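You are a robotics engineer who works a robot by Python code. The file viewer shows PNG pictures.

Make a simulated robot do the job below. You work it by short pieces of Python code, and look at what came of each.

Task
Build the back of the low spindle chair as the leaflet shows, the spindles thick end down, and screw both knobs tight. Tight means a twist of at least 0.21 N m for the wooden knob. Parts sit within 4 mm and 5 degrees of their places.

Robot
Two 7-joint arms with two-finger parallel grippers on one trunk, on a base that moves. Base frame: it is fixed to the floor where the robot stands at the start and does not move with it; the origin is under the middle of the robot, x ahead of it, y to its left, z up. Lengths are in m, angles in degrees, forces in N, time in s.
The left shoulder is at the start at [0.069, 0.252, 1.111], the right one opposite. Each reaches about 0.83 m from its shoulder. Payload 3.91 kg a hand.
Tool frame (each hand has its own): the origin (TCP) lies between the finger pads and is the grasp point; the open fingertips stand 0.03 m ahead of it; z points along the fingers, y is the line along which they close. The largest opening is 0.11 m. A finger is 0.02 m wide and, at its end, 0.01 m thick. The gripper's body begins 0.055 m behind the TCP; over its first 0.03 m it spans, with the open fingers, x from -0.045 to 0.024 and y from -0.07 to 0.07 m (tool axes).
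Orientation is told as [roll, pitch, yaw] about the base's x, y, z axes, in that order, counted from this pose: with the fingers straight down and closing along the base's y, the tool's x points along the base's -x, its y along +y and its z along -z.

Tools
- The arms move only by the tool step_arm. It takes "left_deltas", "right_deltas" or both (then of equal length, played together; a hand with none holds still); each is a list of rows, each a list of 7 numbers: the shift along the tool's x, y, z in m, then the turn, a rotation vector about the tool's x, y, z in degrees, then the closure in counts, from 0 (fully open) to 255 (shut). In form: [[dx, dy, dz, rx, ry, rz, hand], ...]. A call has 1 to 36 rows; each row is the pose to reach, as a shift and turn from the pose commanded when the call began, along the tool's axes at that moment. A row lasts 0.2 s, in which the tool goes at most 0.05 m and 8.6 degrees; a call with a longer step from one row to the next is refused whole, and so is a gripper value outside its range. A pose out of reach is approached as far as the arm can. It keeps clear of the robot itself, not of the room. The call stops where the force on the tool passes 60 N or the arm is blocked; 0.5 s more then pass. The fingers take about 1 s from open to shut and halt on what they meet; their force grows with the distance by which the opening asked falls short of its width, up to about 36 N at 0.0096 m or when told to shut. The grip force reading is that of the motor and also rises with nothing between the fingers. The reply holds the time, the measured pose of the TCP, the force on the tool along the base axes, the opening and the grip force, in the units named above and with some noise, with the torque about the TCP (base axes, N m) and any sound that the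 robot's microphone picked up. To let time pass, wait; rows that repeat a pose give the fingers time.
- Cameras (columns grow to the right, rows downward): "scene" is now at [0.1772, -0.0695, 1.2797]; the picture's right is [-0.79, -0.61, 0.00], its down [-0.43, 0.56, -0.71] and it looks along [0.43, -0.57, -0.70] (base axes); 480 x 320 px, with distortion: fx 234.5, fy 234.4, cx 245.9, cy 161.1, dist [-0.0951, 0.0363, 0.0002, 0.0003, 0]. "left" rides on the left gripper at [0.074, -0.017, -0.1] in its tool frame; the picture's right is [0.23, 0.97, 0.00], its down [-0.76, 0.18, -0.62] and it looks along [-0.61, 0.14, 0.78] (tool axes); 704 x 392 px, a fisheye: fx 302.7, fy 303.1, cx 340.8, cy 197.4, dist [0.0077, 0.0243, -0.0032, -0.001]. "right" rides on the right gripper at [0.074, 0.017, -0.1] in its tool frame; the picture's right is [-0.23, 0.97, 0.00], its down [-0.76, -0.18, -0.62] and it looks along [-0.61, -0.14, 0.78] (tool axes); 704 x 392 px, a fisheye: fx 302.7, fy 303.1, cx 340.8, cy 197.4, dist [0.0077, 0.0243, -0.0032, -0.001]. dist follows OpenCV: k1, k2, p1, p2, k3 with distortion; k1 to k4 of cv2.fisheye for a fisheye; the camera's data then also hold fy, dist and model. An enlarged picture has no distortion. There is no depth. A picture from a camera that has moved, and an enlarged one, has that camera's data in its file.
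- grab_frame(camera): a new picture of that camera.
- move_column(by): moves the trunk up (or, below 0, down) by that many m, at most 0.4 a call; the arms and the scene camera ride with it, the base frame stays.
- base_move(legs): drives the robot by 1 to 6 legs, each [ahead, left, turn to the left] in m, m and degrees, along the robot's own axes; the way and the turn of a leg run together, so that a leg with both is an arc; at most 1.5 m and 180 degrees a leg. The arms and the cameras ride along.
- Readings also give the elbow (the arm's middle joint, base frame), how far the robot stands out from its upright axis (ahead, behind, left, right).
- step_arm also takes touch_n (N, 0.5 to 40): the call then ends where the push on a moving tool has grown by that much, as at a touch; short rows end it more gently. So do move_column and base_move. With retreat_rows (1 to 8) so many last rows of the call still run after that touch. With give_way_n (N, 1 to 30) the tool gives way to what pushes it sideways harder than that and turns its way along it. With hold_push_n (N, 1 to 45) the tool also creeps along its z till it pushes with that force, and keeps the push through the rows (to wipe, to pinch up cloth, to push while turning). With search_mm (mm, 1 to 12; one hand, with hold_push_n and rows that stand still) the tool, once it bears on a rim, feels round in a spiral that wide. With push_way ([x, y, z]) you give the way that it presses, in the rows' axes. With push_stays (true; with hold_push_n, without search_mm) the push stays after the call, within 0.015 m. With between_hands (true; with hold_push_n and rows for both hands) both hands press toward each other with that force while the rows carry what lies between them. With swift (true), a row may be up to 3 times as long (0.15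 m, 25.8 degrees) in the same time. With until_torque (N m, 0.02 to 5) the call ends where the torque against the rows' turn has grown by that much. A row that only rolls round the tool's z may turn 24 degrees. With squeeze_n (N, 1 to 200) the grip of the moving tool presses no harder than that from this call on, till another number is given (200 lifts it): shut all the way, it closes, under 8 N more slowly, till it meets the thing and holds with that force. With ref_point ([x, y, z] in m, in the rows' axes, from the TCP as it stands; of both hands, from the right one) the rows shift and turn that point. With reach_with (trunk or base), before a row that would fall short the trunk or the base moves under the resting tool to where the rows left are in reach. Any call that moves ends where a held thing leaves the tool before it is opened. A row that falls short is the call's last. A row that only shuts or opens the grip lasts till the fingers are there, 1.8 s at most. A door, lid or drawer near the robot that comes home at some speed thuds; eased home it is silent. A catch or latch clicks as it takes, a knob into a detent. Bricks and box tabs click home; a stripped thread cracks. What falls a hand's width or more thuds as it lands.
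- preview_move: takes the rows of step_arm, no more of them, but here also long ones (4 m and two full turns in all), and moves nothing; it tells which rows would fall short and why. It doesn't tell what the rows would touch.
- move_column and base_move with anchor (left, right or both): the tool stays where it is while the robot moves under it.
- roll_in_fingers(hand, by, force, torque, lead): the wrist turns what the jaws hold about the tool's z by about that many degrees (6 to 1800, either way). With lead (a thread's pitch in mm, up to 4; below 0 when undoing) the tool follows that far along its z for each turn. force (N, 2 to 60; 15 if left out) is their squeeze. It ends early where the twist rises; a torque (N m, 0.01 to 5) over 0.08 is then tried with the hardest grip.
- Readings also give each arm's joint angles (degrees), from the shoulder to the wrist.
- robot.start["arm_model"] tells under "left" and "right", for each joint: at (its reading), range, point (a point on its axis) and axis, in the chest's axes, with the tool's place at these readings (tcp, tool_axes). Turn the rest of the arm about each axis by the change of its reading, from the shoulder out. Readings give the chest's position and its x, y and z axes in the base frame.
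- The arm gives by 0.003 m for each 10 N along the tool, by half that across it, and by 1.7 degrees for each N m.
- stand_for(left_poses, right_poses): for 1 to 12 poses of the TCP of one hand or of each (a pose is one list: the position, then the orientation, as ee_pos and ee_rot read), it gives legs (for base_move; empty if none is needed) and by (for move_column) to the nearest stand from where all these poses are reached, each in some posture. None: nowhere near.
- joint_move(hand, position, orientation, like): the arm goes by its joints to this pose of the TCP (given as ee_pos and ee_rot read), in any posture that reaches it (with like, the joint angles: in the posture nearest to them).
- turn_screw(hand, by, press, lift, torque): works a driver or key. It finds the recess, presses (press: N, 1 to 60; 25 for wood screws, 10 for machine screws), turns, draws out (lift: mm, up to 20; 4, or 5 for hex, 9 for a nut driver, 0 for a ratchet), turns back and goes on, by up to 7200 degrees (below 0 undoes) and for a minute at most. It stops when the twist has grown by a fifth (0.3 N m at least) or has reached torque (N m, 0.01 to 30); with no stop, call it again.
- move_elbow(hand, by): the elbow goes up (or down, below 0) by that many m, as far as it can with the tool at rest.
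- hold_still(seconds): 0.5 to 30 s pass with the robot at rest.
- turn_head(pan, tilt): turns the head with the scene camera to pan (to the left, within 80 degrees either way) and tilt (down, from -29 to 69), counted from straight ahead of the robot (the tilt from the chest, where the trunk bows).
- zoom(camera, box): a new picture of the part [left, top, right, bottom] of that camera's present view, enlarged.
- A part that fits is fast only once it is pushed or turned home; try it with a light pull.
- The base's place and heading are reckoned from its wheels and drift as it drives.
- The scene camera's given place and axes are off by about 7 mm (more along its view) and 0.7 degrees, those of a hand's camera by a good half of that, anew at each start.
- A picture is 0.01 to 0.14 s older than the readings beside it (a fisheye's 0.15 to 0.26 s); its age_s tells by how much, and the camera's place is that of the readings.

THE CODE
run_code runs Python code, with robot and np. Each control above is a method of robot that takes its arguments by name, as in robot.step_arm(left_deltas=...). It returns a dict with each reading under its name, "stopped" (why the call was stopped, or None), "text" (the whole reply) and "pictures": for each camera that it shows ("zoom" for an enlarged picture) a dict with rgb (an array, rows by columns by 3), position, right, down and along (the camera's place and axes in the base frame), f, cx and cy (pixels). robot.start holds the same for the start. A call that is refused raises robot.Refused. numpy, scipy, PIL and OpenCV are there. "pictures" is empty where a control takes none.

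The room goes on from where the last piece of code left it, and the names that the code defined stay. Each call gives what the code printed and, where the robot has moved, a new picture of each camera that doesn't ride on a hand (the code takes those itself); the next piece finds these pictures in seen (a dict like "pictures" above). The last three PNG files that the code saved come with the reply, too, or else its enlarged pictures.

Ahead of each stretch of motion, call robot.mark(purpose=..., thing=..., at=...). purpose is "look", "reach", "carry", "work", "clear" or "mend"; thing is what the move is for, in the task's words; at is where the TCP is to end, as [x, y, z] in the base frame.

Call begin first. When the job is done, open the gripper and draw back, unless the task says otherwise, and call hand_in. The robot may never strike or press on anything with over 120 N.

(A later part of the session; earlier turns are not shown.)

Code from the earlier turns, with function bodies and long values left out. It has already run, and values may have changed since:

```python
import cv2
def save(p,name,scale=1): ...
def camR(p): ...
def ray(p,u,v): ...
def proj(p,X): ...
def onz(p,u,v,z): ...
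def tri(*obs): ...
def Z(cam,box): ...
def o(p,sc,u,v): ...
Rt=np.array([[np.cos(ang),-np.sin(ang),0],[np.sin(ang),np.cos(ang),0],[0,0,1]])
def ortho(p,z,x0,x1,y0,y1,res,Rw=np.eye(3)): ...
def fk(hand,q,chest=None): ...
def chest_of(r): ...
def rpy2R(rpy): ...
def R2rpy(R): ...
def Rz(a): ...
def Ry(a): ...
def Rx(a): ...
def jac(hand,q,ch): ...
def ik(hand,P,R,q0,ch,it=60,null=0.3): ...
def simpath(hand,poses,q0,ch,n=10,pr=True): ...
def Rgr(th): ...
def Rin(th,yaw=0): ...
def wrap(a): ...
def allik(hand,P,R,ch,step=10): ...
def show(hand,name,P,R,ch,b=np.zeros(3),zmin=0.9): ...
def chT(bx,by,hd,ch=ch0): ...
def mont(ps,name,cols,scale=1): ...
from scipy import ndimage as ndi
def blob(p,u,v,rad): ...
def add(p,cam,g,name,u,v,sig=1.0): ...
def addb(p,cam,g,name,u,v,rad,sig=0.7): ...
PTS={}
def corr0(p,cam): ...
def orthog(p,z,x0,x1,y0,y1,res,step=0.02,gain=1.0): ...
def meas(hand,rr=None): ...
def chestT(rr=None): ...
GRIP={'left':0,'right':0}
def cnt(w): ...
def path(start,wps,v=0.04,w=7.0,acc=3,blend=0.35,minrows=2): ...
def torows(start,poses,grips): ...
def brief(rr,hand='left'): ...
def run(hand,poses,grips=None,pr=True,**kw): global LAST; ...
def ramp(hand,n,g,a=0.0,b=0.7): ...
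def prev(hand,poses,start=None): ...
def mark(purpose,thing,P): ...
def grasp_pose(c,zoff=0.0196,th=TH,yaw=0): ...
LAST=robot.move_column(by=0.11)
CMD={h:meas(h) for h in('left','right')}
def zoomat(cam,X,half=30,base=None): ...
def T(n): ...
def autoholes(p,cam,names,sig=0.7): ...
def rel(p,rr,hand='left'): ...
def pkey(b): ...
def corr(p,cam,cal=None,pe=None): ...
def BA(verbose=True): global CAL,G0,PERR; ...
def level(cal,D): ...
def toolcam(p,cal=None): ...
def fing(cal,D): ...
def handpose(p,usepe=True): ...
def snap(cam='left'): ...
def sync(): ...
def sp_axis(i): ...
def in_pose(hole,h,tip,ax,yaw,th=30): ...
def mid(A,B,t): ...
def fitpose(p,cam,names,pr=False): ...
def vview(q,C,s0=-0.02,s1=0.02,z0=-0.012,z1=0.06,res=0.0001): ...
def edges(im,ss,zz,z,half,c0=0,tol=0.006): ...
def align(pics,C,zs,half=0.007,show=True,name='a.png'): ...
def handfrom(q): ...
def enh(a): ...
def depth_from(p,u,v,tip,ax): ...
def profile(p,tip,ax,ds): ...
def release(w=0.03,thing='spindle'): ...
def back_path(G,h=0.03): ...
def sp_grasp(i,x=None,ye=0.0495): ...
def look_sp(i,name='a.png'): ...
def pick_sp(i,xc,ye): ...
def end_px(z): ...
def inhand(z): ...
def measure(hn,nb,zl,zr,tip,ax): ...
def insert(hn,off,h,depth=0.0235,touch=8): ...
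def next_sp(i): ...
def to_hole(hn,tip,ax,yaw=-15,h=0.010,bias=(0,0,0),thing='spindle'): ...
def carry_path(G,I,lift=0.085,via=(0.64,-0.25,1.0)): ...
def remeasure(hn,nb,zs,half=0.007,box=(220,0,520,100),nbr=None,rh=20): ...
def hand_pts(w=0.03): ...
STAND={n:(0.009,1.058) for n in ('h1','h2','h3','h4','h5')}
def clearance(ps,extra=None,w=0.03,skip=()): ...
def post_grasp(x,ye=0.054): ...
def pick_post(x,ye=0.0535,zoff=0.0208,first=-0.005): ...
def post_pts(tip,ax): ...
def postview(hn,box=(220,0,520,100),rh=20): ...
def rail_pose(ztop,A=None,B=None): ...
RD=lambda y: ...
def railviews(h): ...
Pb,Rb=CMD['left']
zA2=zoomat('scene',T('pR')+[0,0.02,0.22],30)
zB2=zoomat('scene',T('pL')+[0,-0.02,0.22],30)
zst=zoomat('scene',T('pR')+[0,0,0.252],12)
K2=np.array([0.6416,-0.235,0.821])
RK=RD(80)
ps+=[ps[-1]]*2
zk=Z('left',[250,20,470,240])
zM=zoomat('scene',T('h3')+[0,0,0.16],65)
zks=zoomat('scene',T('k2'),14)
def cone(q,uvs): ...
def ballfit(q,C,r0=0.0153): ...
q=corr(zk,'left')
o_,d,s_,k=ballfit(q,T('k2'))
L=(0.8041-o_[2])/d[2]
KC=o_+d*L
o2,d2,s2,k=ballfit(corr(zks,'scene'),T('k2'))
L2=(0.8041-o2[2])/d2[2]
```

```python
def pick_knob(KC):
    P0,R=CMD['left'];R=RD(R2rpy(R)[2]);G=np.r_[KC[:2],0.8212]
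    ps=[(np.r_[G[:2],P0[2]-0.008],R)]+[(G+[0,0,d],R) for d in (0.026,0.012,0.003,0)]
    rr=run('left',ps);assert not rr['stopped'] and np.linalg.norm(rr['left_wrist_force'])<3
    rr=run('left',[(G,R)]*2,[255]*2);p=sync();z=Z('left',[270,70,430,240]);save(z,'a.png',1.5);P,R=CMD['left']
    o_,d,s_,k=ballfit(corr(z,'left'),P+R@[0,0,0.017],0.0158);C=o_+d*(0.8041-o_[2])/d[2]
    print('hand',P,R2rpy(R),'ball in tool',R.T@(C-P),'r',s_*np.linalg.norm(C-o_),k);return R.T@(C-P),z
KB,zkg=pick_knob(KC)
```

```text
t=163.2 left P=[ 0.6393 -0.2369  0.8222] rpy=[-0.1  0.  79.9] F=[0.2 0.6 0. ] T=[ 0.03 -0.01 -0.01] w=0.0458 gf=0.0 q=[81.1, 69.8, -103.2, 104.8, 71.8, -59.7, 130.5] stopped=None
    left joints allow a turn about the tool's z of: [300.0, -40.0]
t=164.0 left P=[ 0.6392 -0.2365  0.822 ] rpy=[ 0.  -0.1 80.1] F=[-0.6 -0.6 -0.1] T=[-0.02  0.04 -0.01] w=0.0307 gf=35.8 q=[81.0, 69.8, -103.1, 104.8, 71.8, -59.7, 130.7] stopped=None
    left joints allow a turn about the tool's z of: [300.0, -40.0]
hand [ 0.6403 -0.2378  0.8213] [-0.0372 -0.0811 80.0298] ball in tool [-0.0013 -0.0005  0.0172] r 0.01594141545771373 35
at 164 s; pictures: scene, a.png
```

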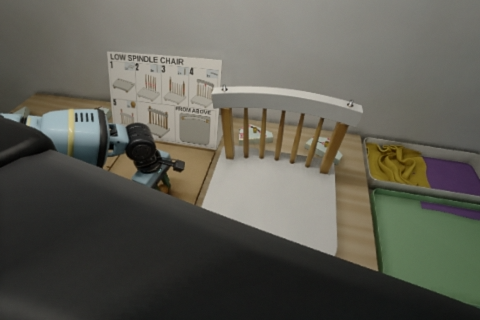

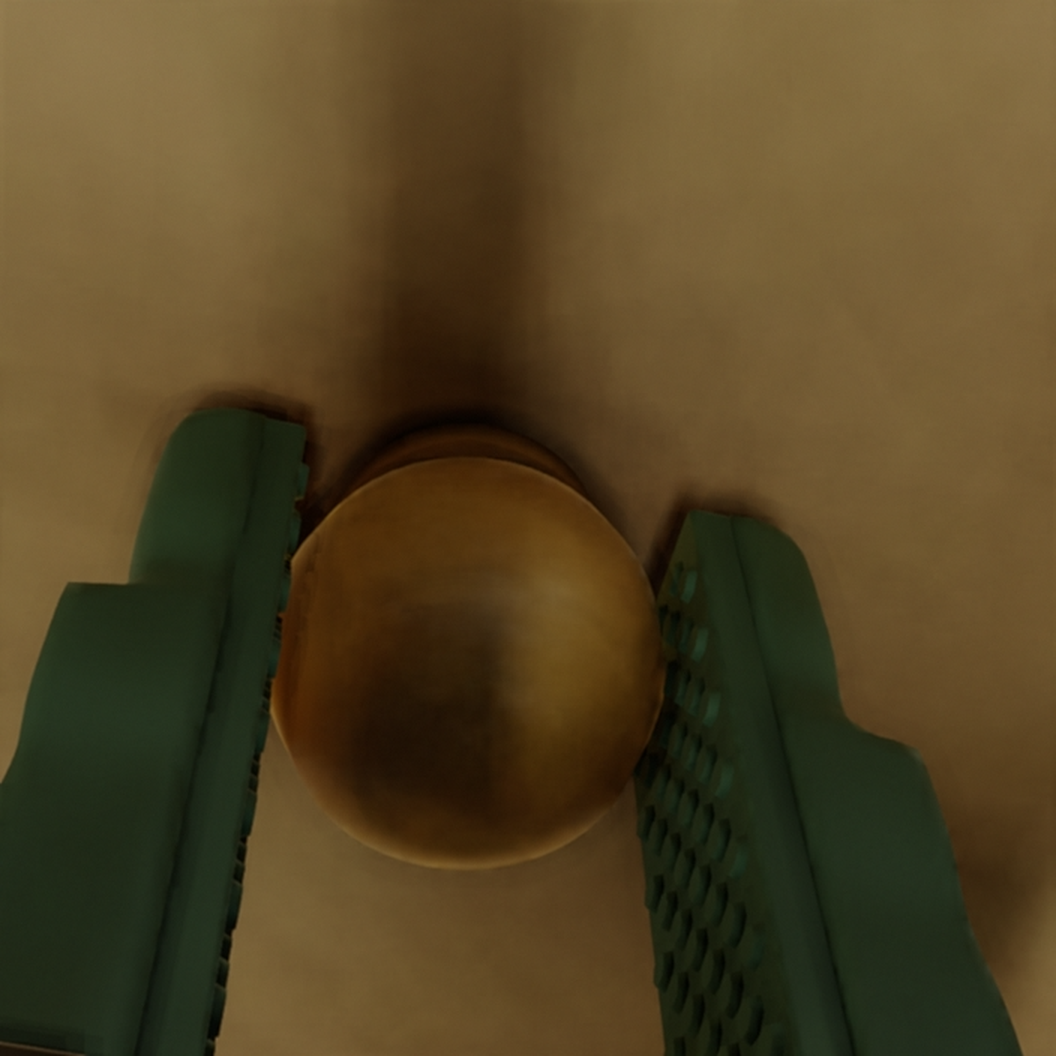

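```python
zsl=zoomat('scene',T('pL')+[0,0,0.26],20)
def knob_pose(S,gap,KB,yaw=80):
    R=RD(yaw);return np.array(S)+[0,0,gap+0.019]-R@KB,R
SL=np.r_[T('pL')[:2],1.099];KP=knob_pose(SL,0.012,KB);P,R=CMD['left']
ps=path(CMD['left'],[(P+[0.005,0,0.12],R),((0.70,-0.30,1.16),R),(KP[0]+[-0.012,0.012,0.025],KP[1]),KP],v=0.04,blend=0.45);ps+=[ps[-1]]*2
kpts=np.array([(0.016*np.cos(a),0.016*np.sin(a),0.036) for a in np.arange(0,6.3,0.5)])
print(clearance(ps,kpts,0.031))
pv=robot.preview_move(left_deltas=torows(CMD['left'],ps,[255]*len(ps)));print(pv['text'])
if 'every row' in pv['text']:
    mark('carry','knob',KP[0]-[0,0,0.014])
    rr=run('left',ps);p=sync();P,R=CMD['left'];print('ball',P+R@KB-SL,R2rpy(R))
    zl=Z('left',[270,40,430,220]);zs=zoomat('scene',SL+[0,0,0.012],20);save(zl,'a.png',1.5);save(zs,'b.png',3)
```

```text
[98 97 95 91 82 72 73 79 85 70 56 43 35 22 11 11 11]
every row is in reach
t=167.6 left P=[ 0.7824 -0.4153  1.1475] rpy=[ 0.1  0.  80.1] F=[ 0.6  0.1 -0.1] T=[-0.02 -0.01 -0.01] w=0.0307 gf=36.1 q=[113.2, 39.0, -86.6, 81.5, 95.9, -100.2, 133.0] stopped=None
    left joints allow a turn about the tool's z of: [300.0, -40.0]
ball [ 0.003  -0.0013  0.03  ] [ 0.0315 -0.0675 80.1279]
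at 168 s; pictures: scene, a.png, b.png
```

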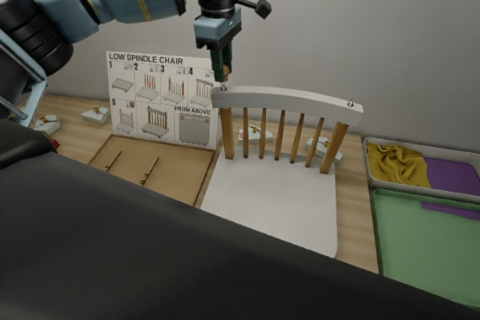

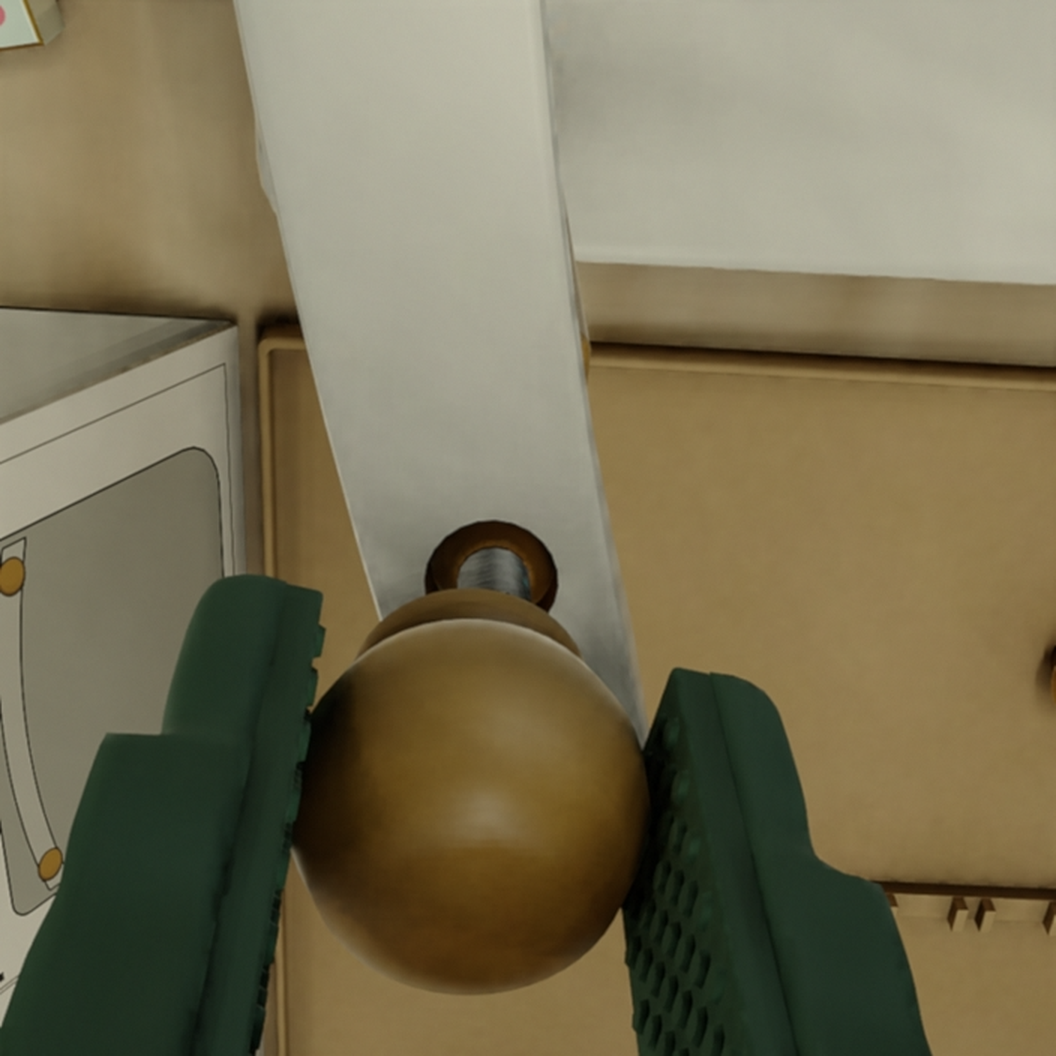

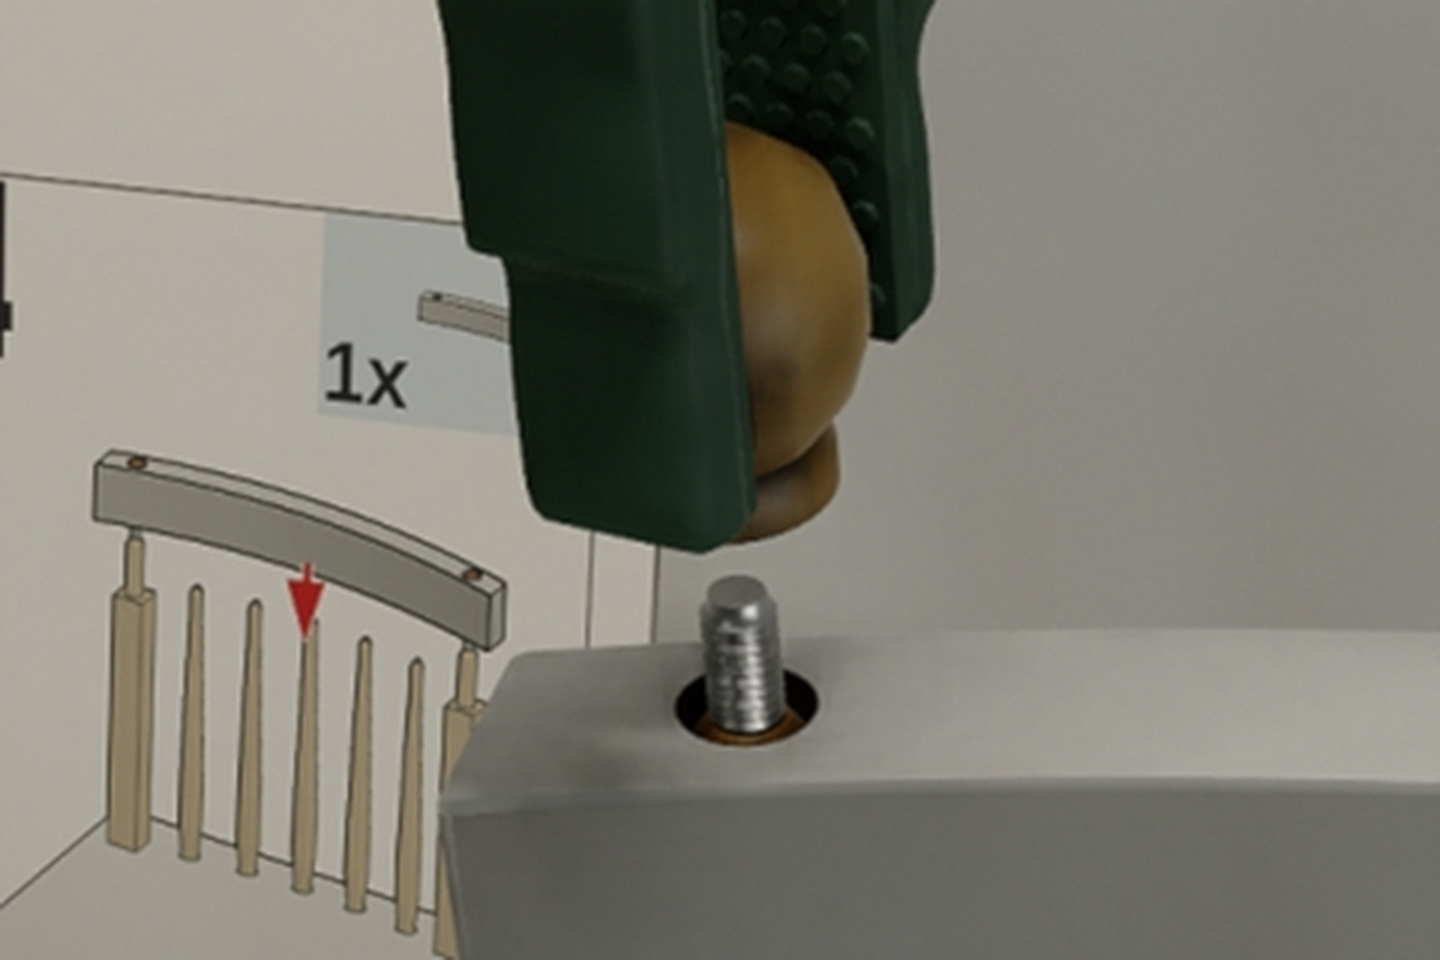

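```python
def knob_off(zl,zs,hole_uv,stud_uv,edge_uv,side=1,rb=0.0159):
    ql,qs=corr(zl,'left'),corr(zs,'scene');P,R=handfrom(ql);B=P+R@KB
    H=Rt.T@onz(ql,*hole_uv,1.086);print('left cam: ball - hole',np.round((B-H)*1000,1))
    S=Rt.T@onz(qs,*stud_uv,1.099);print('scene stud',S)
    c=Rt.T@qs['position'];d=S-c;d[2]=0;d/=np.linalg.norm(d);e2=np.array([d[1],-d[0],0])
    o_,r_=ray(qs,*edge_uv);r_=Rt.T@r_;t=((S-c)@d)/(r_@d);X=c+r_*t;lat=(X-S)@e2-side*rb;print('scene lateral mm',round(lat*1000,1),'at z',X[2],'e',e2[:2])
    c1=Rt.T@ql['position'];d1=H-c1;d1[2]=0;d1/=np.linalg.norm(d1);e1=np.array([d1[1],-d1[0],0])
    off=np.linalg.solve([e1[:2],e2[:2]],[(B-H)@e1,lat]);print('both: off mm',off*1000,'e1',e1[:2]);return off,B[2]-0.019-1.099
off,gap=knob_off(zl,zs,o(None,1.5,492.5,580)[1:],o(None,3,737,589)[1:],o(None,3,870,300)[1:]);print(gap)
```

```text
left cam: ball - hole [ 2.4  0.8 43. ]
scene stud [ 0.7813 -0.4157  1.099 ]
scene lateral mm -0.8 at z 1.128926600630204 e [ 0.3169 -0.9485]
both: off mm [2.3195 1.6436] e1 [0.9964 0.0847]
0.010998834272945679
at 168 s; pictures: none, as the robot has not moved
```

```python
P0,R0_=CMD['left'];P1=P0-[0.0023,0.0013,0]
ps=[(P1-[0,0,0.002],R0_),(P1-[0,0,0.004],R0_)]+[(P1-[0,0,d],R0_) for d in np.arange(0.007,0.024,0.0025)]
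rr=run('left',ps,touch_n=4);p=sync();P,R=CMD['left'];print(P-P0,'foot below stud top',1.099-((P+R@KB)[2]-0.019))
zl=Z('left',[270,40,430,220]);zs=zoomat('scene',SL+[0,0,0.012],20);save(zl,'a.png',1.5);save(zs,'b.png',3)
```

```text
t=170.2 left P=[ 0.7793 -0.4177  1.1278] rpy=[ 0.1  0.  80.1] F=[-0.9 -0.9  0.3] T=[0.02 0.01 0.  ] w=0.0307 gf=36.1 q=[111.3, 39.6, -86.8, 83.2, 94.9, -98.6, 133.9] stopped=stopped in row 9 (left hand): the force on the tool changed by as much as was asked; the commanded pose now lies on the row's line, as far along as the tool got
    left joints allow a turn about the tool's z of: [300.0, -40.0] | stopped in row 9 (left hand): the force on the tool changed by as much as was asked; the commanded pose now lies on the row's line, as far along as the tool got
[-0.0028 -0.0007 -0.0174] foot below stud top 0.0064245202518626865
at 170 s; pictures: scene, a.png, b.png
```

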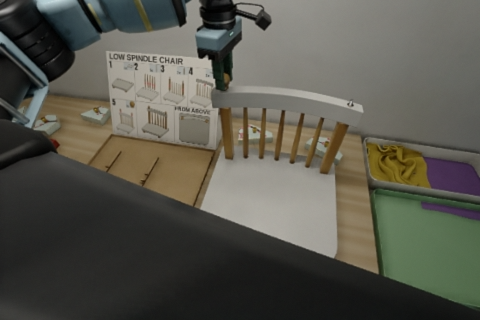

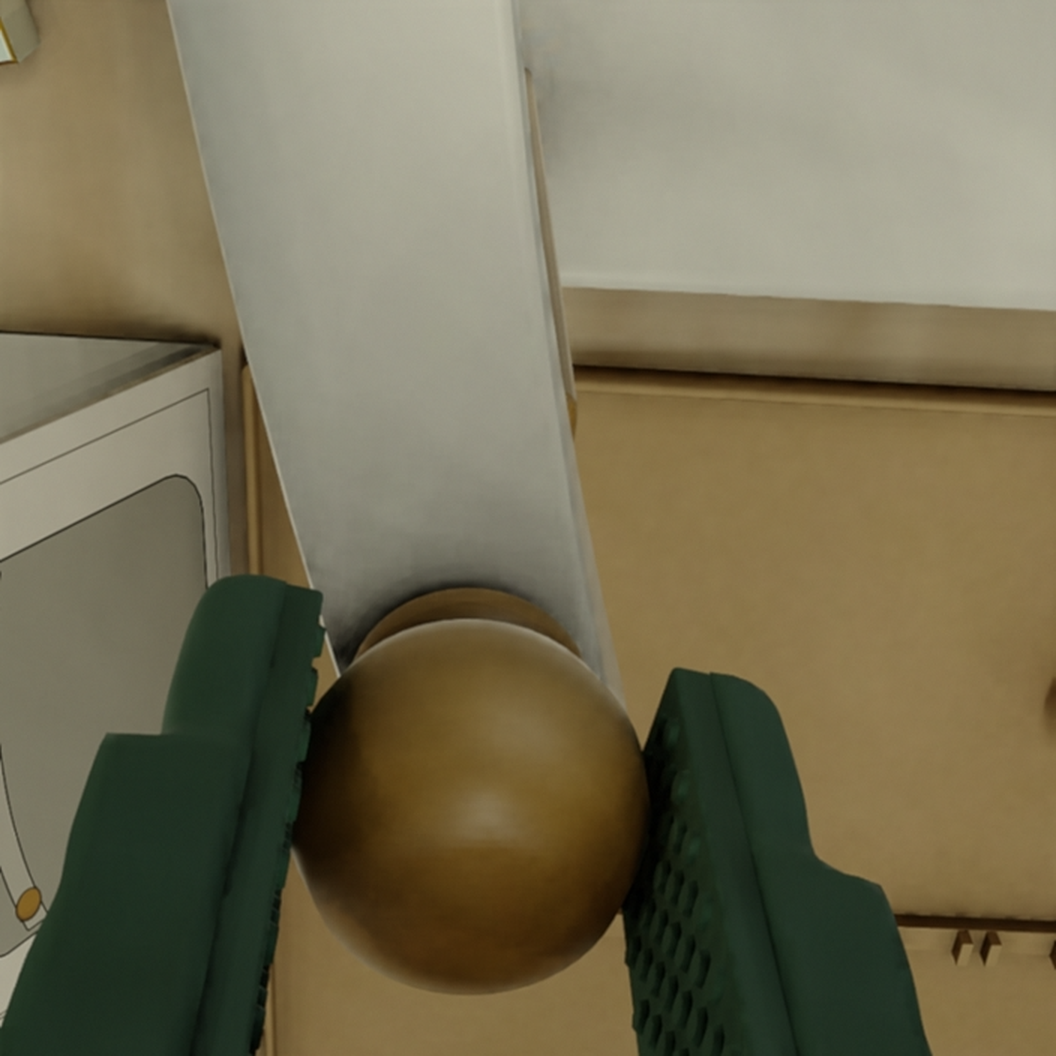

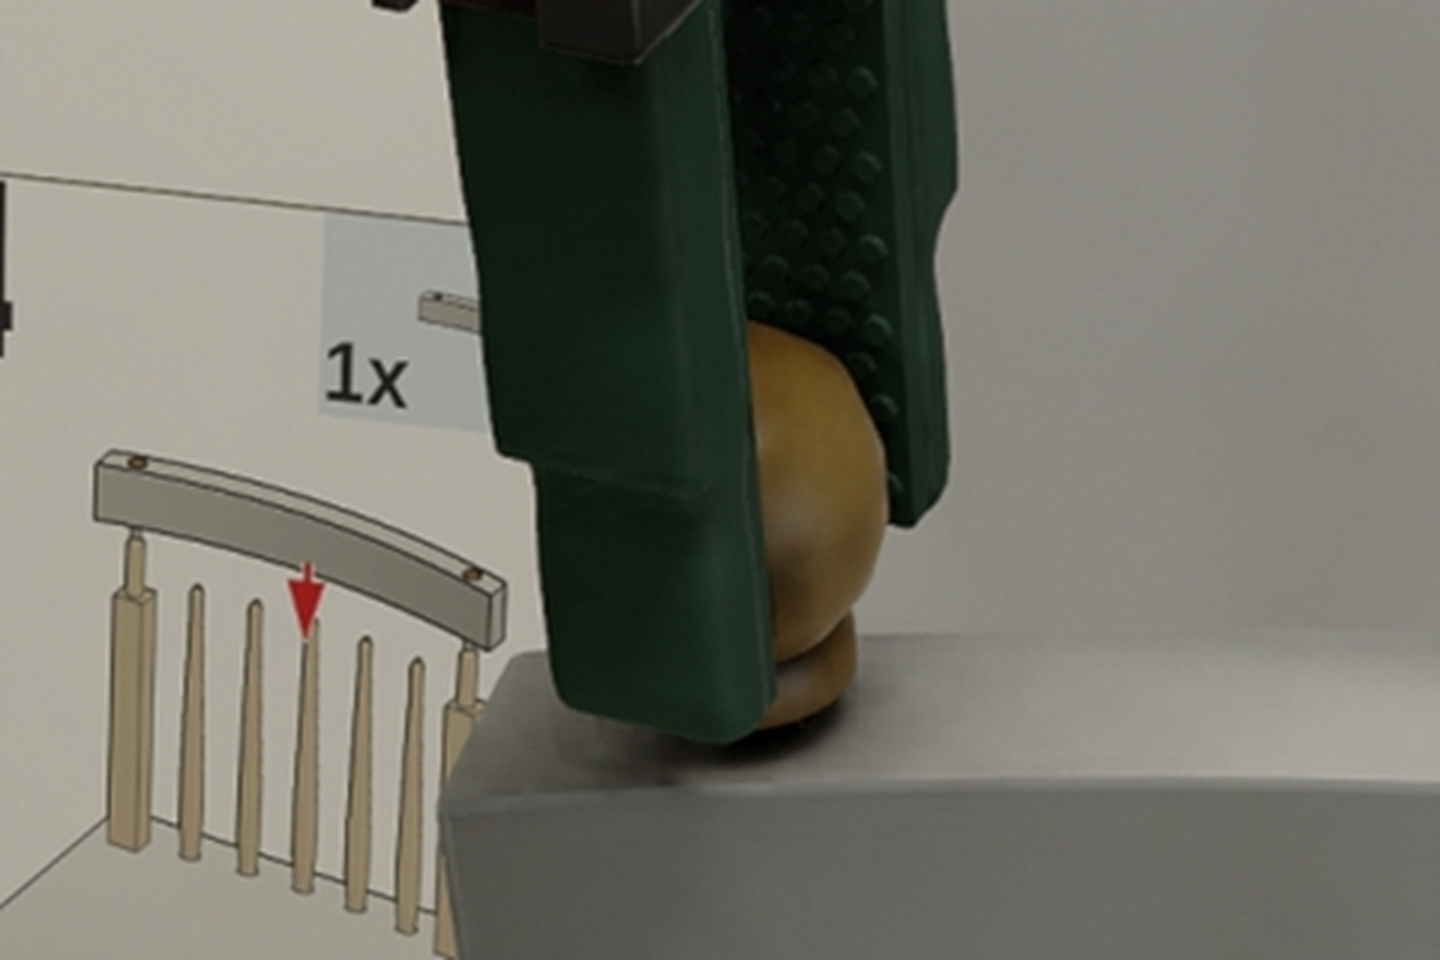

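```python
P0,R0_=CMD['left'];mark('work','knob',P0-[0,0,0.005])
def stroke(deg,ref=None,step=20,push=4,torque=0.15,grip=255):
    global LAST
    n=int(np.ceil(abs(deg)/step));k=np.arange(n+1);sp=np.minimum(1,np.minimum(k+1,n+1-k)/2);an=np.cumsum(sp)/sp.sum()*deg
    kw={}
    if ref is not None: kw['ref_point']=[float(x) for x in ref]
    if push: kw['hold_push_n']=push
    if torque: kw['until_torque']=torque
    LAST=robot.step_arm(left_deltas=[[0,0,0,0,0,float(a),grip] for a in an],**kw);brief(LAST);return LAST
try: rr=stroke(280,KB)
except robot.Refused as e: print('refused',e)
p=sync();P,R=CMD['left'];print(P+R@KB-(P0+R0_@KB),R2rpy(R))
zl=Z('left',[270,40,430,220]);zs=zoomat('scene',SL+[0,0,0.012],20);save(zl,'a.png',1.5);save(zs,'b.png',3)
```

```text
t=174.0 left P=[ 0.7815 -0.417   1.1268] rpy=[ -0.2  -0.1 160. ] F=[0.4 0.5 4.1] T=[-0.02  0.09  0.06] w=0.0307 gf=35.5 q=[103.6, 38.6, -74.9, 82.8, 87.8, -105.0, -146.4] stopped=None
    left joints allow a turn about the tool's z of: [20.0, -320.0]
[ 0.0004  0.0002 -0.0024] [ -0.2245  -0.1056 160.0321]
at 174 s; pictures: scene, a.png, b.png
```

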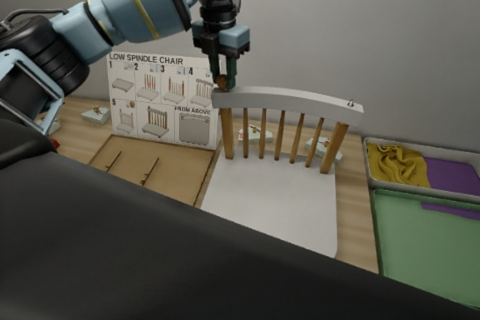

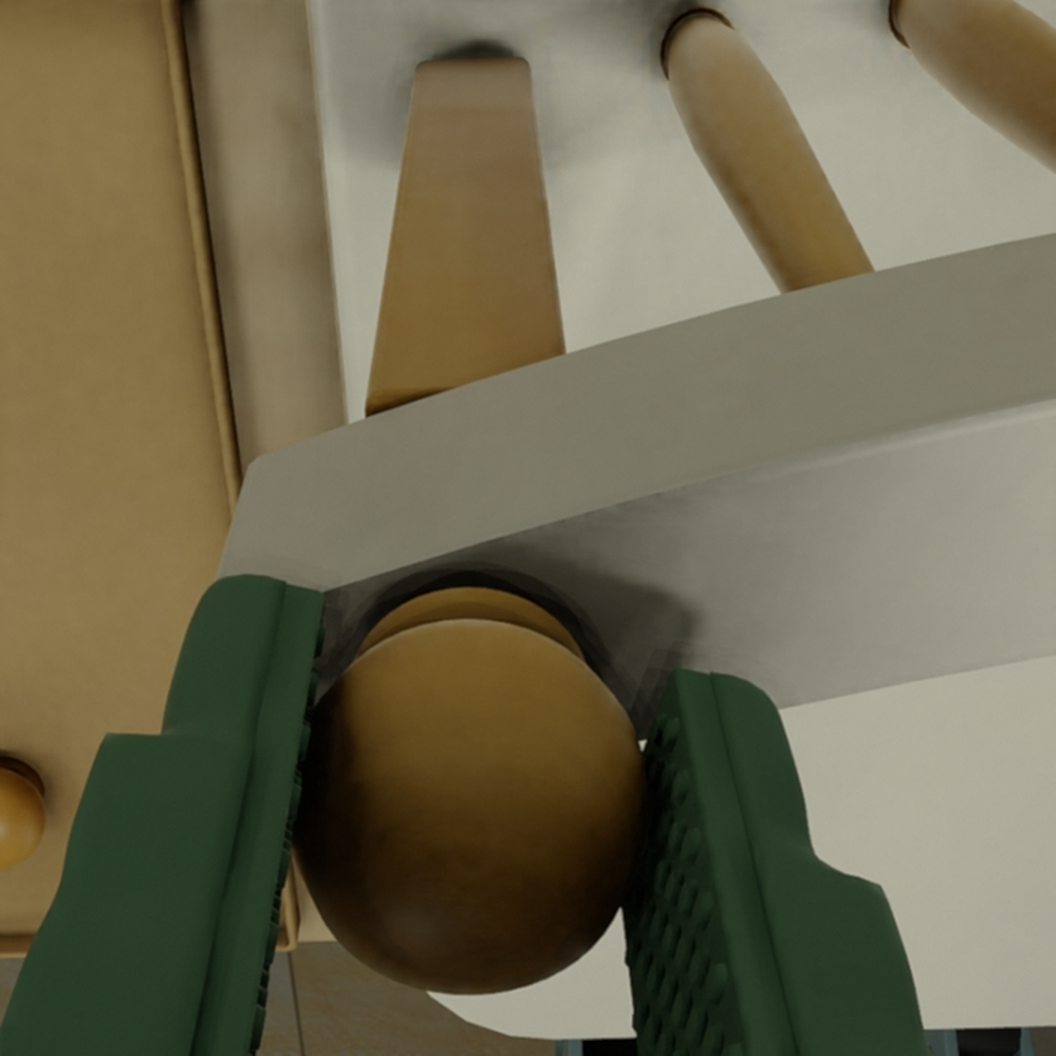

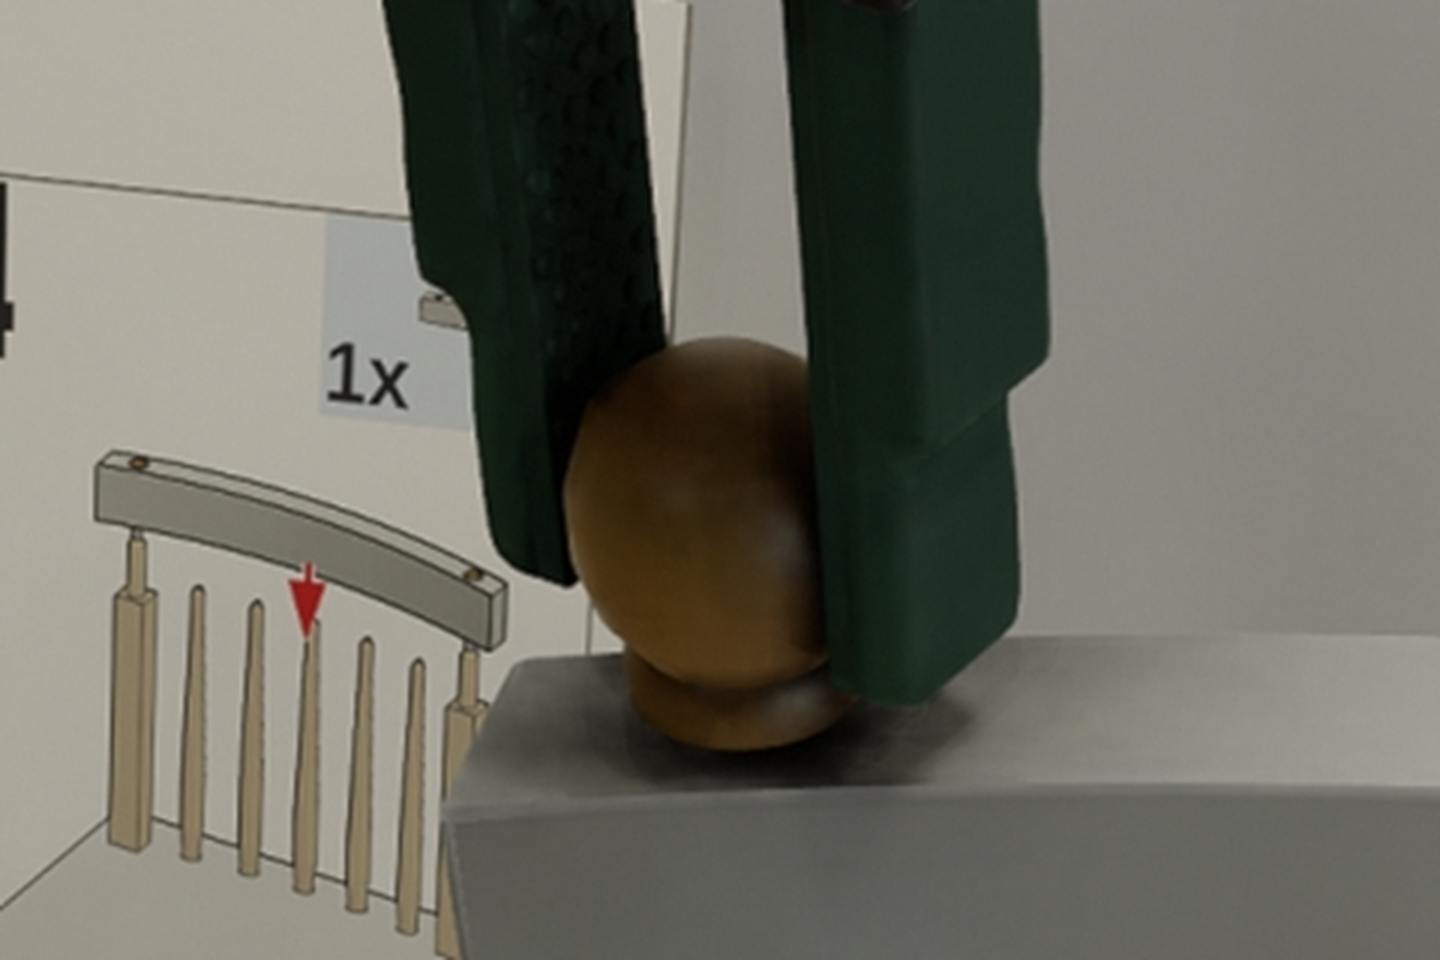

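```python
def swing_back(deg,shift,w=0.040,step=22):
    global LAST
    n=int(np.ceil(abs(deg)/step));k=np.arange(n+1);sp=np.minimum(1,np.minimum(k+1,n+1-k)/2);an=np.cumsum(sp)/sp.sum()*deg;g=cnt(w)
    rows=[[0,0,shift[2],0,0,0,g],[*map(float,shift),0,0,0,g]]+[[*map(float,shift),0,0,float(a),g] for a in an]
    LAST=robot.step_arm(left_deltas=rows);GRIP['left']=g;brief(LAST);return LAST
rr=swing_back(-280,[KB[0],KB[1]*0.5,-0.001])
p=sync();P,R=CMD['left'];z=Z('left',[270,70,430,240]);save(z,'a.png',1.5)
o_,d,s_,k=ballfit(corr(z,'left'),P+R@[0,0,0.017],0.0159);C=o_+d*0.0159/s_;print('ball in tool',R.T@(C-P),k,C)
```

```text
t=178.3 left P=[ 0.7803 -0.4165  1.1259] rpy=[ 0.1  0.1 80.1] F=[ 0.4 -0.1 -0.4] T=[-0.03  0.01  0.  ] w=0.0398 gf=0.2 q=[105.8, 39.3, -78.0, 83.2, 90.0, -103.1, 133.9] stopped=None
    left joints allow a turn about the tool's z of: [300.0, -40.0]
ball in tool [-0.0003  0.0004  0.0188] 35 [ 0.7817 -0.4159  1.1077]
at 178 s; pictures: scene, a.png
```

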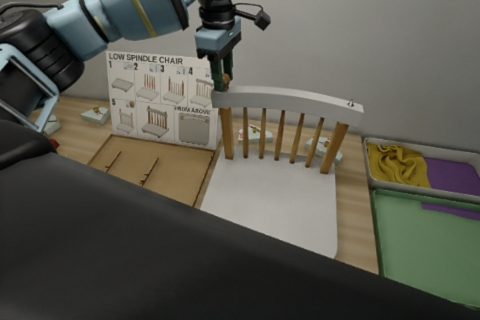

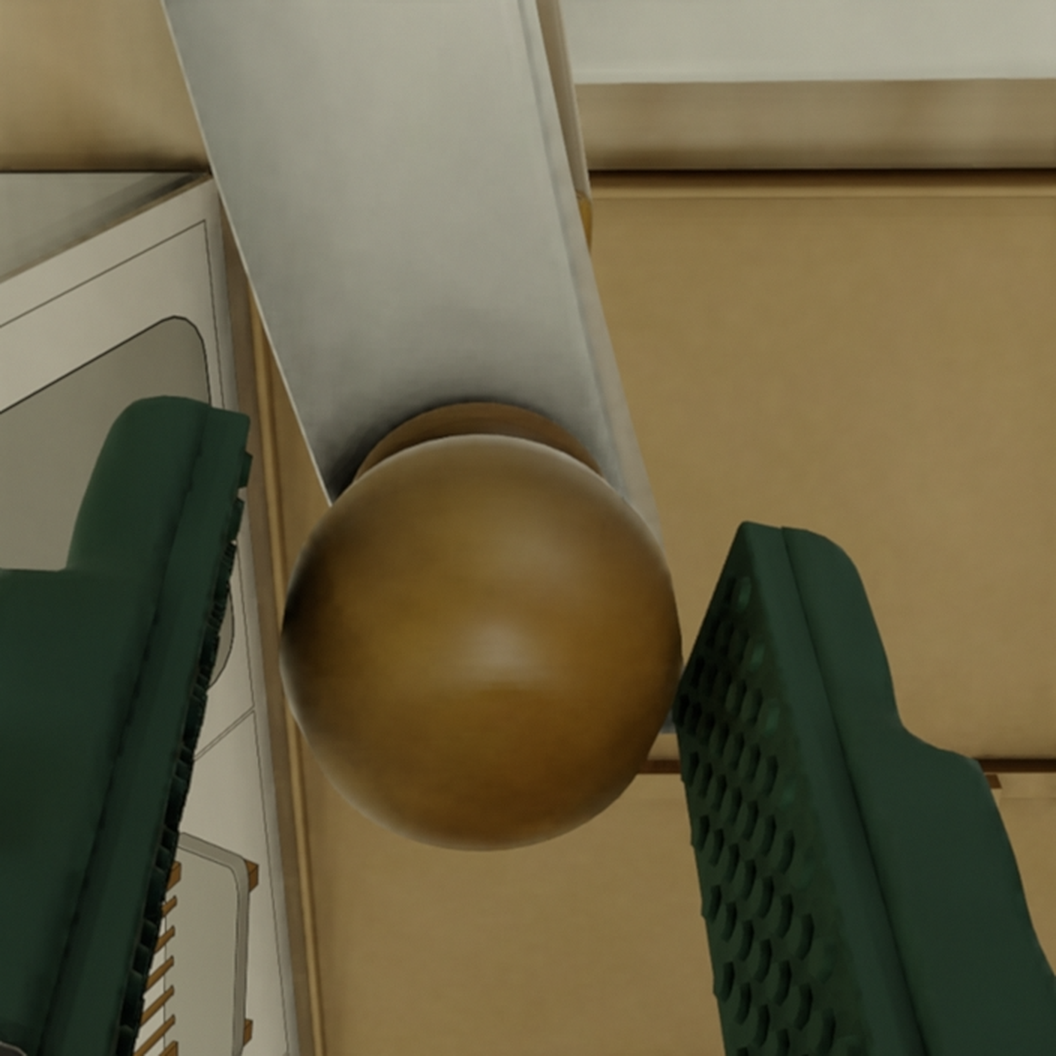

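```python
LAST=robot.roll_in_fingers(hand='left',by=1800,force=20,torque=0.30,lead=1.25);brief(LAST);print(LAST['text'])
p=sync();zs=zoomat('scene',SL+[0,0,0.012],20);save(zs,'b.png',3)
```

```text
t=239.8 left P=[ 0.7797 -0.414   1.1233] rpy=[ -0.2  -0.1 159.5] F=[-0.7  1.5  0.2] T=[-0.03  0.01  0.02] w=0.048 gf=0.1 q=[93.6, 35.8, -58.7, 83.8, 77.8, -113.9, -147.8] stopped=None
    fingers rolled: 1180.0 | strokes: 7
t: 239.8
left_ee_pos: [0.5317, -0.7047, 1.1233]
left_ee_rot: [-0.2, -0.1, 134.5]
left_wrist_force: [0.0, 1.6, 0.2]
left_mean force: [0.14, -0.18, 0.03]
left_ft_torque: [-0.02, 0.02, 0.02]
left_gripper_width: 0.048
left_gripper_force: 0.1
left_joint angles: [93.6, 35.8, -58.7, 83.8, 77.8, -113.9, -147.8]
left_elbow: [0.4404, -0.4341, 1.1967]
right_ee_pos: [-0.0667, -1.1334, 1.1959]
right_ee_rot: [0.0, -0.2, -34.7]
right_wrist_force: [-0.2, -0.1, -0.5]
right_mean force: [-0.11, 0.08, -0.08]
right_ft_torque: [0.0, -0.03, -0.03]
right_gripper_width: 0.11
right_gripper_force: 0.2
right_joint angles: [37.0, 111.6, -6.1, 123.6, 116.5, -93.2, 28.8]
right_elbow: [-0.3688, -1.0749, 1.3513]
trunk travel left (down, up): [-0.485, 0.029]
robot x, y, heading: [-0.0534, -0.6103, -35.0]
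stands out: [0.638, 0.28, 0.507, 0.64]
chest position: [-0.0484, -0.6114, 1.2376]
chest axes: [[0.7977, -0.552, -0.2427], [0.569, 0.8223, 0.0], [0.1996, -0.1381, 0.9701]]
head pan, tilt: [22.0, 50.0]
fingers rolled: 1180.0
strokes: 7
at 240 s; pictures: scene, b.png
```

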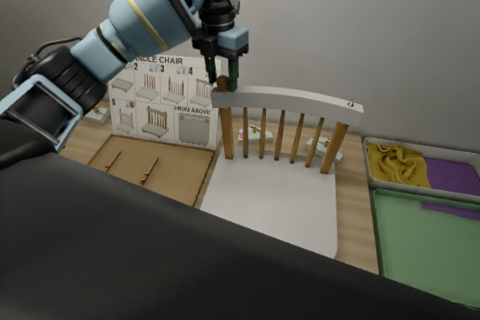

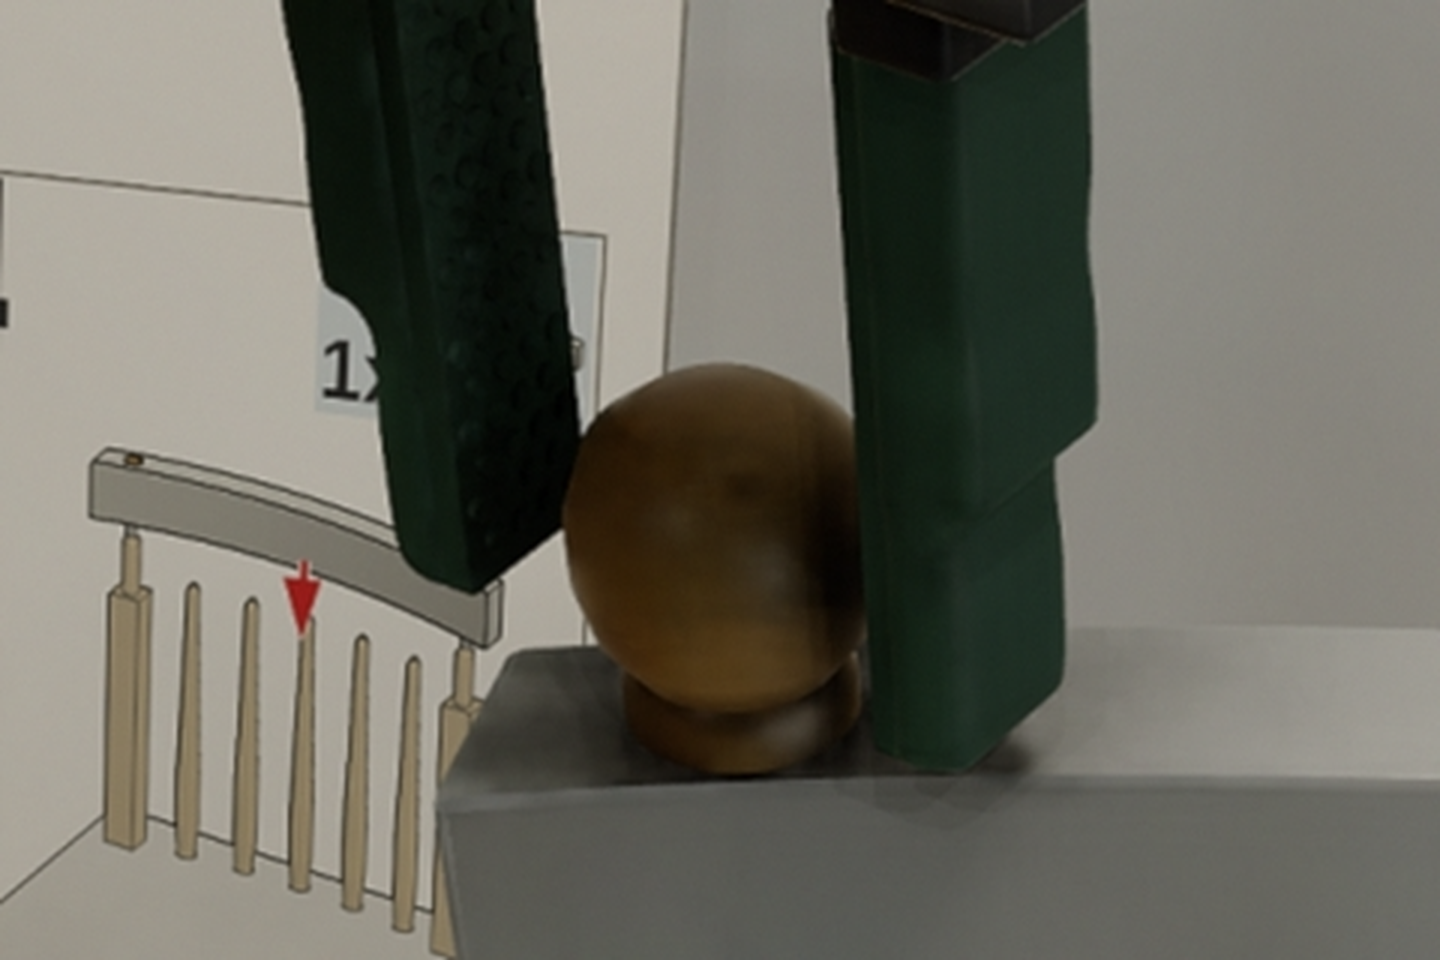

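```python
LAST=robot.roll_in_fingers(hand='left',by=720,force=25,torque=0.30,lead=1.25);brief(LAST);print(LAST['text'])
p=sync();zs=zoomat('scene',SL+[0,0,0.012],20);save(zs,'b.png',3)
```

```text
t=292.2 left P=[ 0.7798 -0.4159  1.123 ] rpy=[ -0.8   0.1 160.3] F=[-0.4 -0.5  0.3] T=[0. 0. 0.] w=0.0477 gf=0.0 q=[92.7, 35.3, -57.6, 84.3, 76.4, -114.5, -146.8] stopped=None
    fingers rolled: 720.0 | strokes: 5
t: 292.2
left_ee_pos: [0.531, -0.7065, 1.123]
left_ee_rot: [-0.8, 0.1, 135.3]
left_wrist_force: [-0.6, -0.3, 0.3]
left_mean force: [0.2, 0.34, 0.18]
left_ft_torque: [0.0, 0.0, 0.0]
left_gripper_width: 0.0477
left_gripper_force: 0.0
left_joint angles: [92.7, 35.3, -57.6, 84.3, 76.4, -114.5, -146.8]
left_elbow: [0.4399, -0.4383, 1.1934]
right_ee_pos: [-0.0666, -1.1334, 1.1959]
right_ee_rot: [0.1, -0.1, -34.6]
right_wrist_force: [-0.8, 0.3, -0.2]
right_mean force: [0.03, 0.1, 0.01]
right_ft_torque: [0.02, -0.01, -0.03]
right_gripper_width: 0.11
right_gripper_force: 0.1
right_joint angles: [37.0, 111.6, -6.1, 123.6, 116.5, -93.2, 28.8]
right_elbow: [-0.3688, -1.0749, 1.3513]
trunk travel left (down, up): [-0.485, 0.029]
robot x, y, heading: [-0.0534, -0.6103, -35.0]
stands out: [0.638, 0.28, 0.504, 0.64]
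chest position: [-0.0484, -0.6115, 1.2375]
chest axes: [[0.7977, -0.552, -0.243], [0.569, 0.8223, 0.0], [0.1998, -0.1383, 0.97]]
head pan, tilt: [22.0, 50.0]
fingers rolled: 720.0
strokes: 5
at 292 s; pictures: scene, b.png
```

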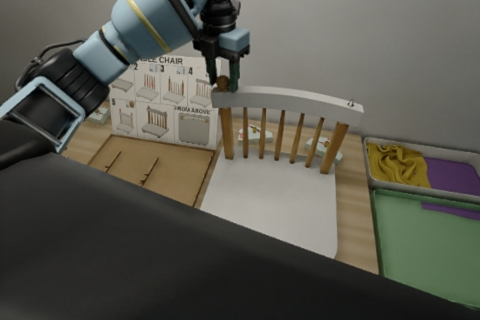

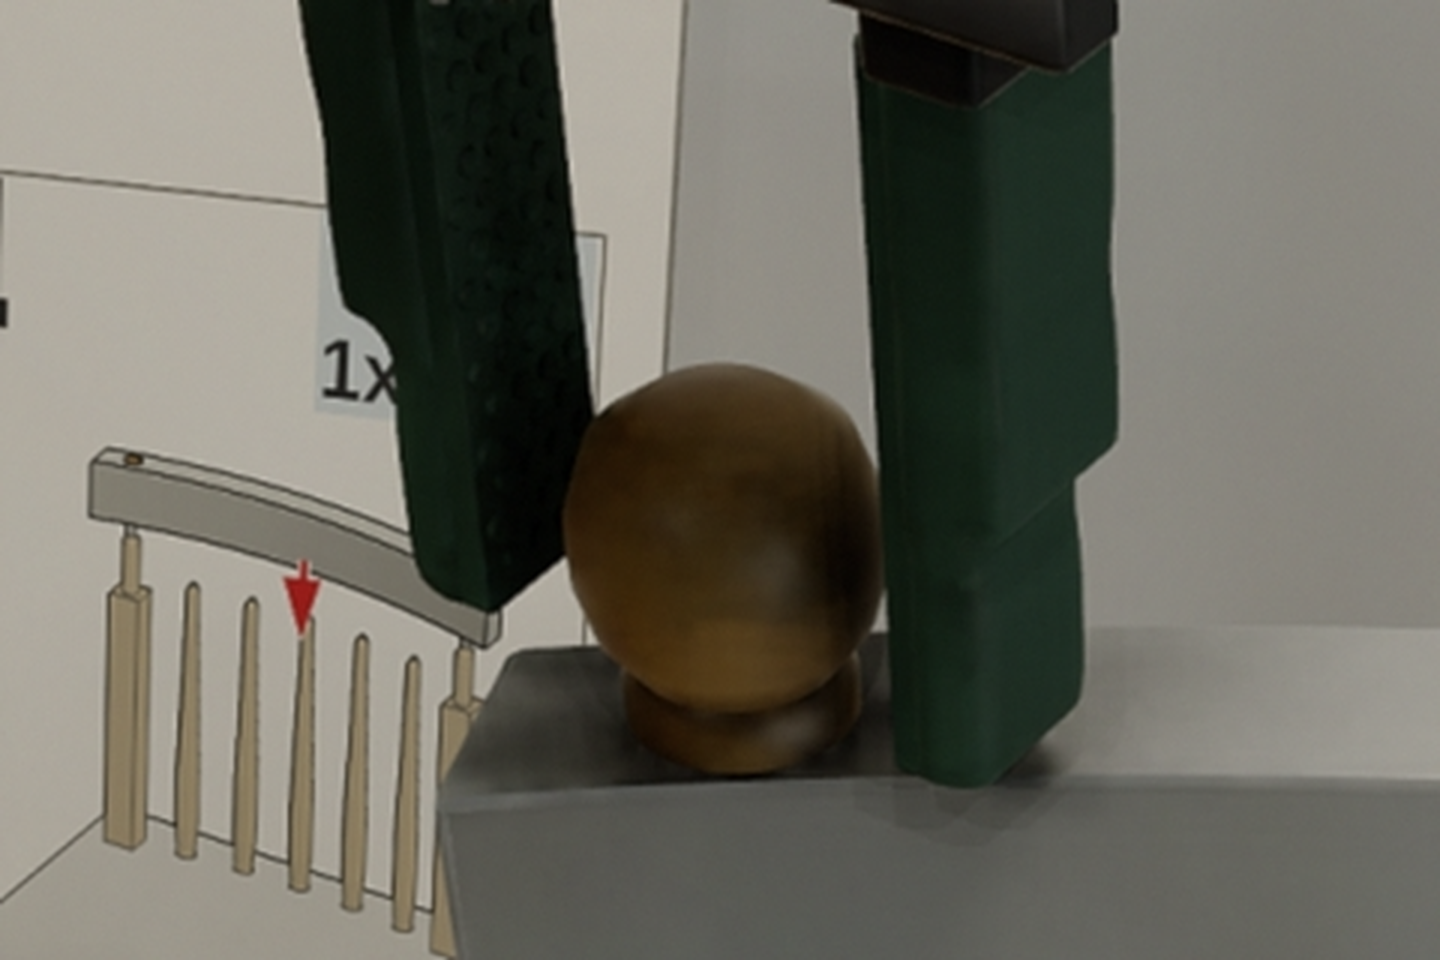

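```python
P,R=CMD['left'];z=Z('left',[270,70,430,240])
o_,d,s_,k=ballfit(corr(z,'left'),P+R@[0,0,0.017],0.0159);C=o_+d*0.0159/s_;kb=R.T@(C-P);print('ball in tool',kb,k,C)
zk0=zoomat('scene',SL+[0,0,0.006],12)
save(z,'a.png',1.5)
g=lambda p:np.clip((p['rgb'].astype(float)-20)*2.4,0,255).astype(np.uint8)
save(g(zk0),'b.png',2.5)
```

```text
ball in tool [ 0.0021 -0.0026  0.0152] 36 [ 0.7843 -0.4154  1.1067]
at 292 s; pictures: a.png, b.png
```

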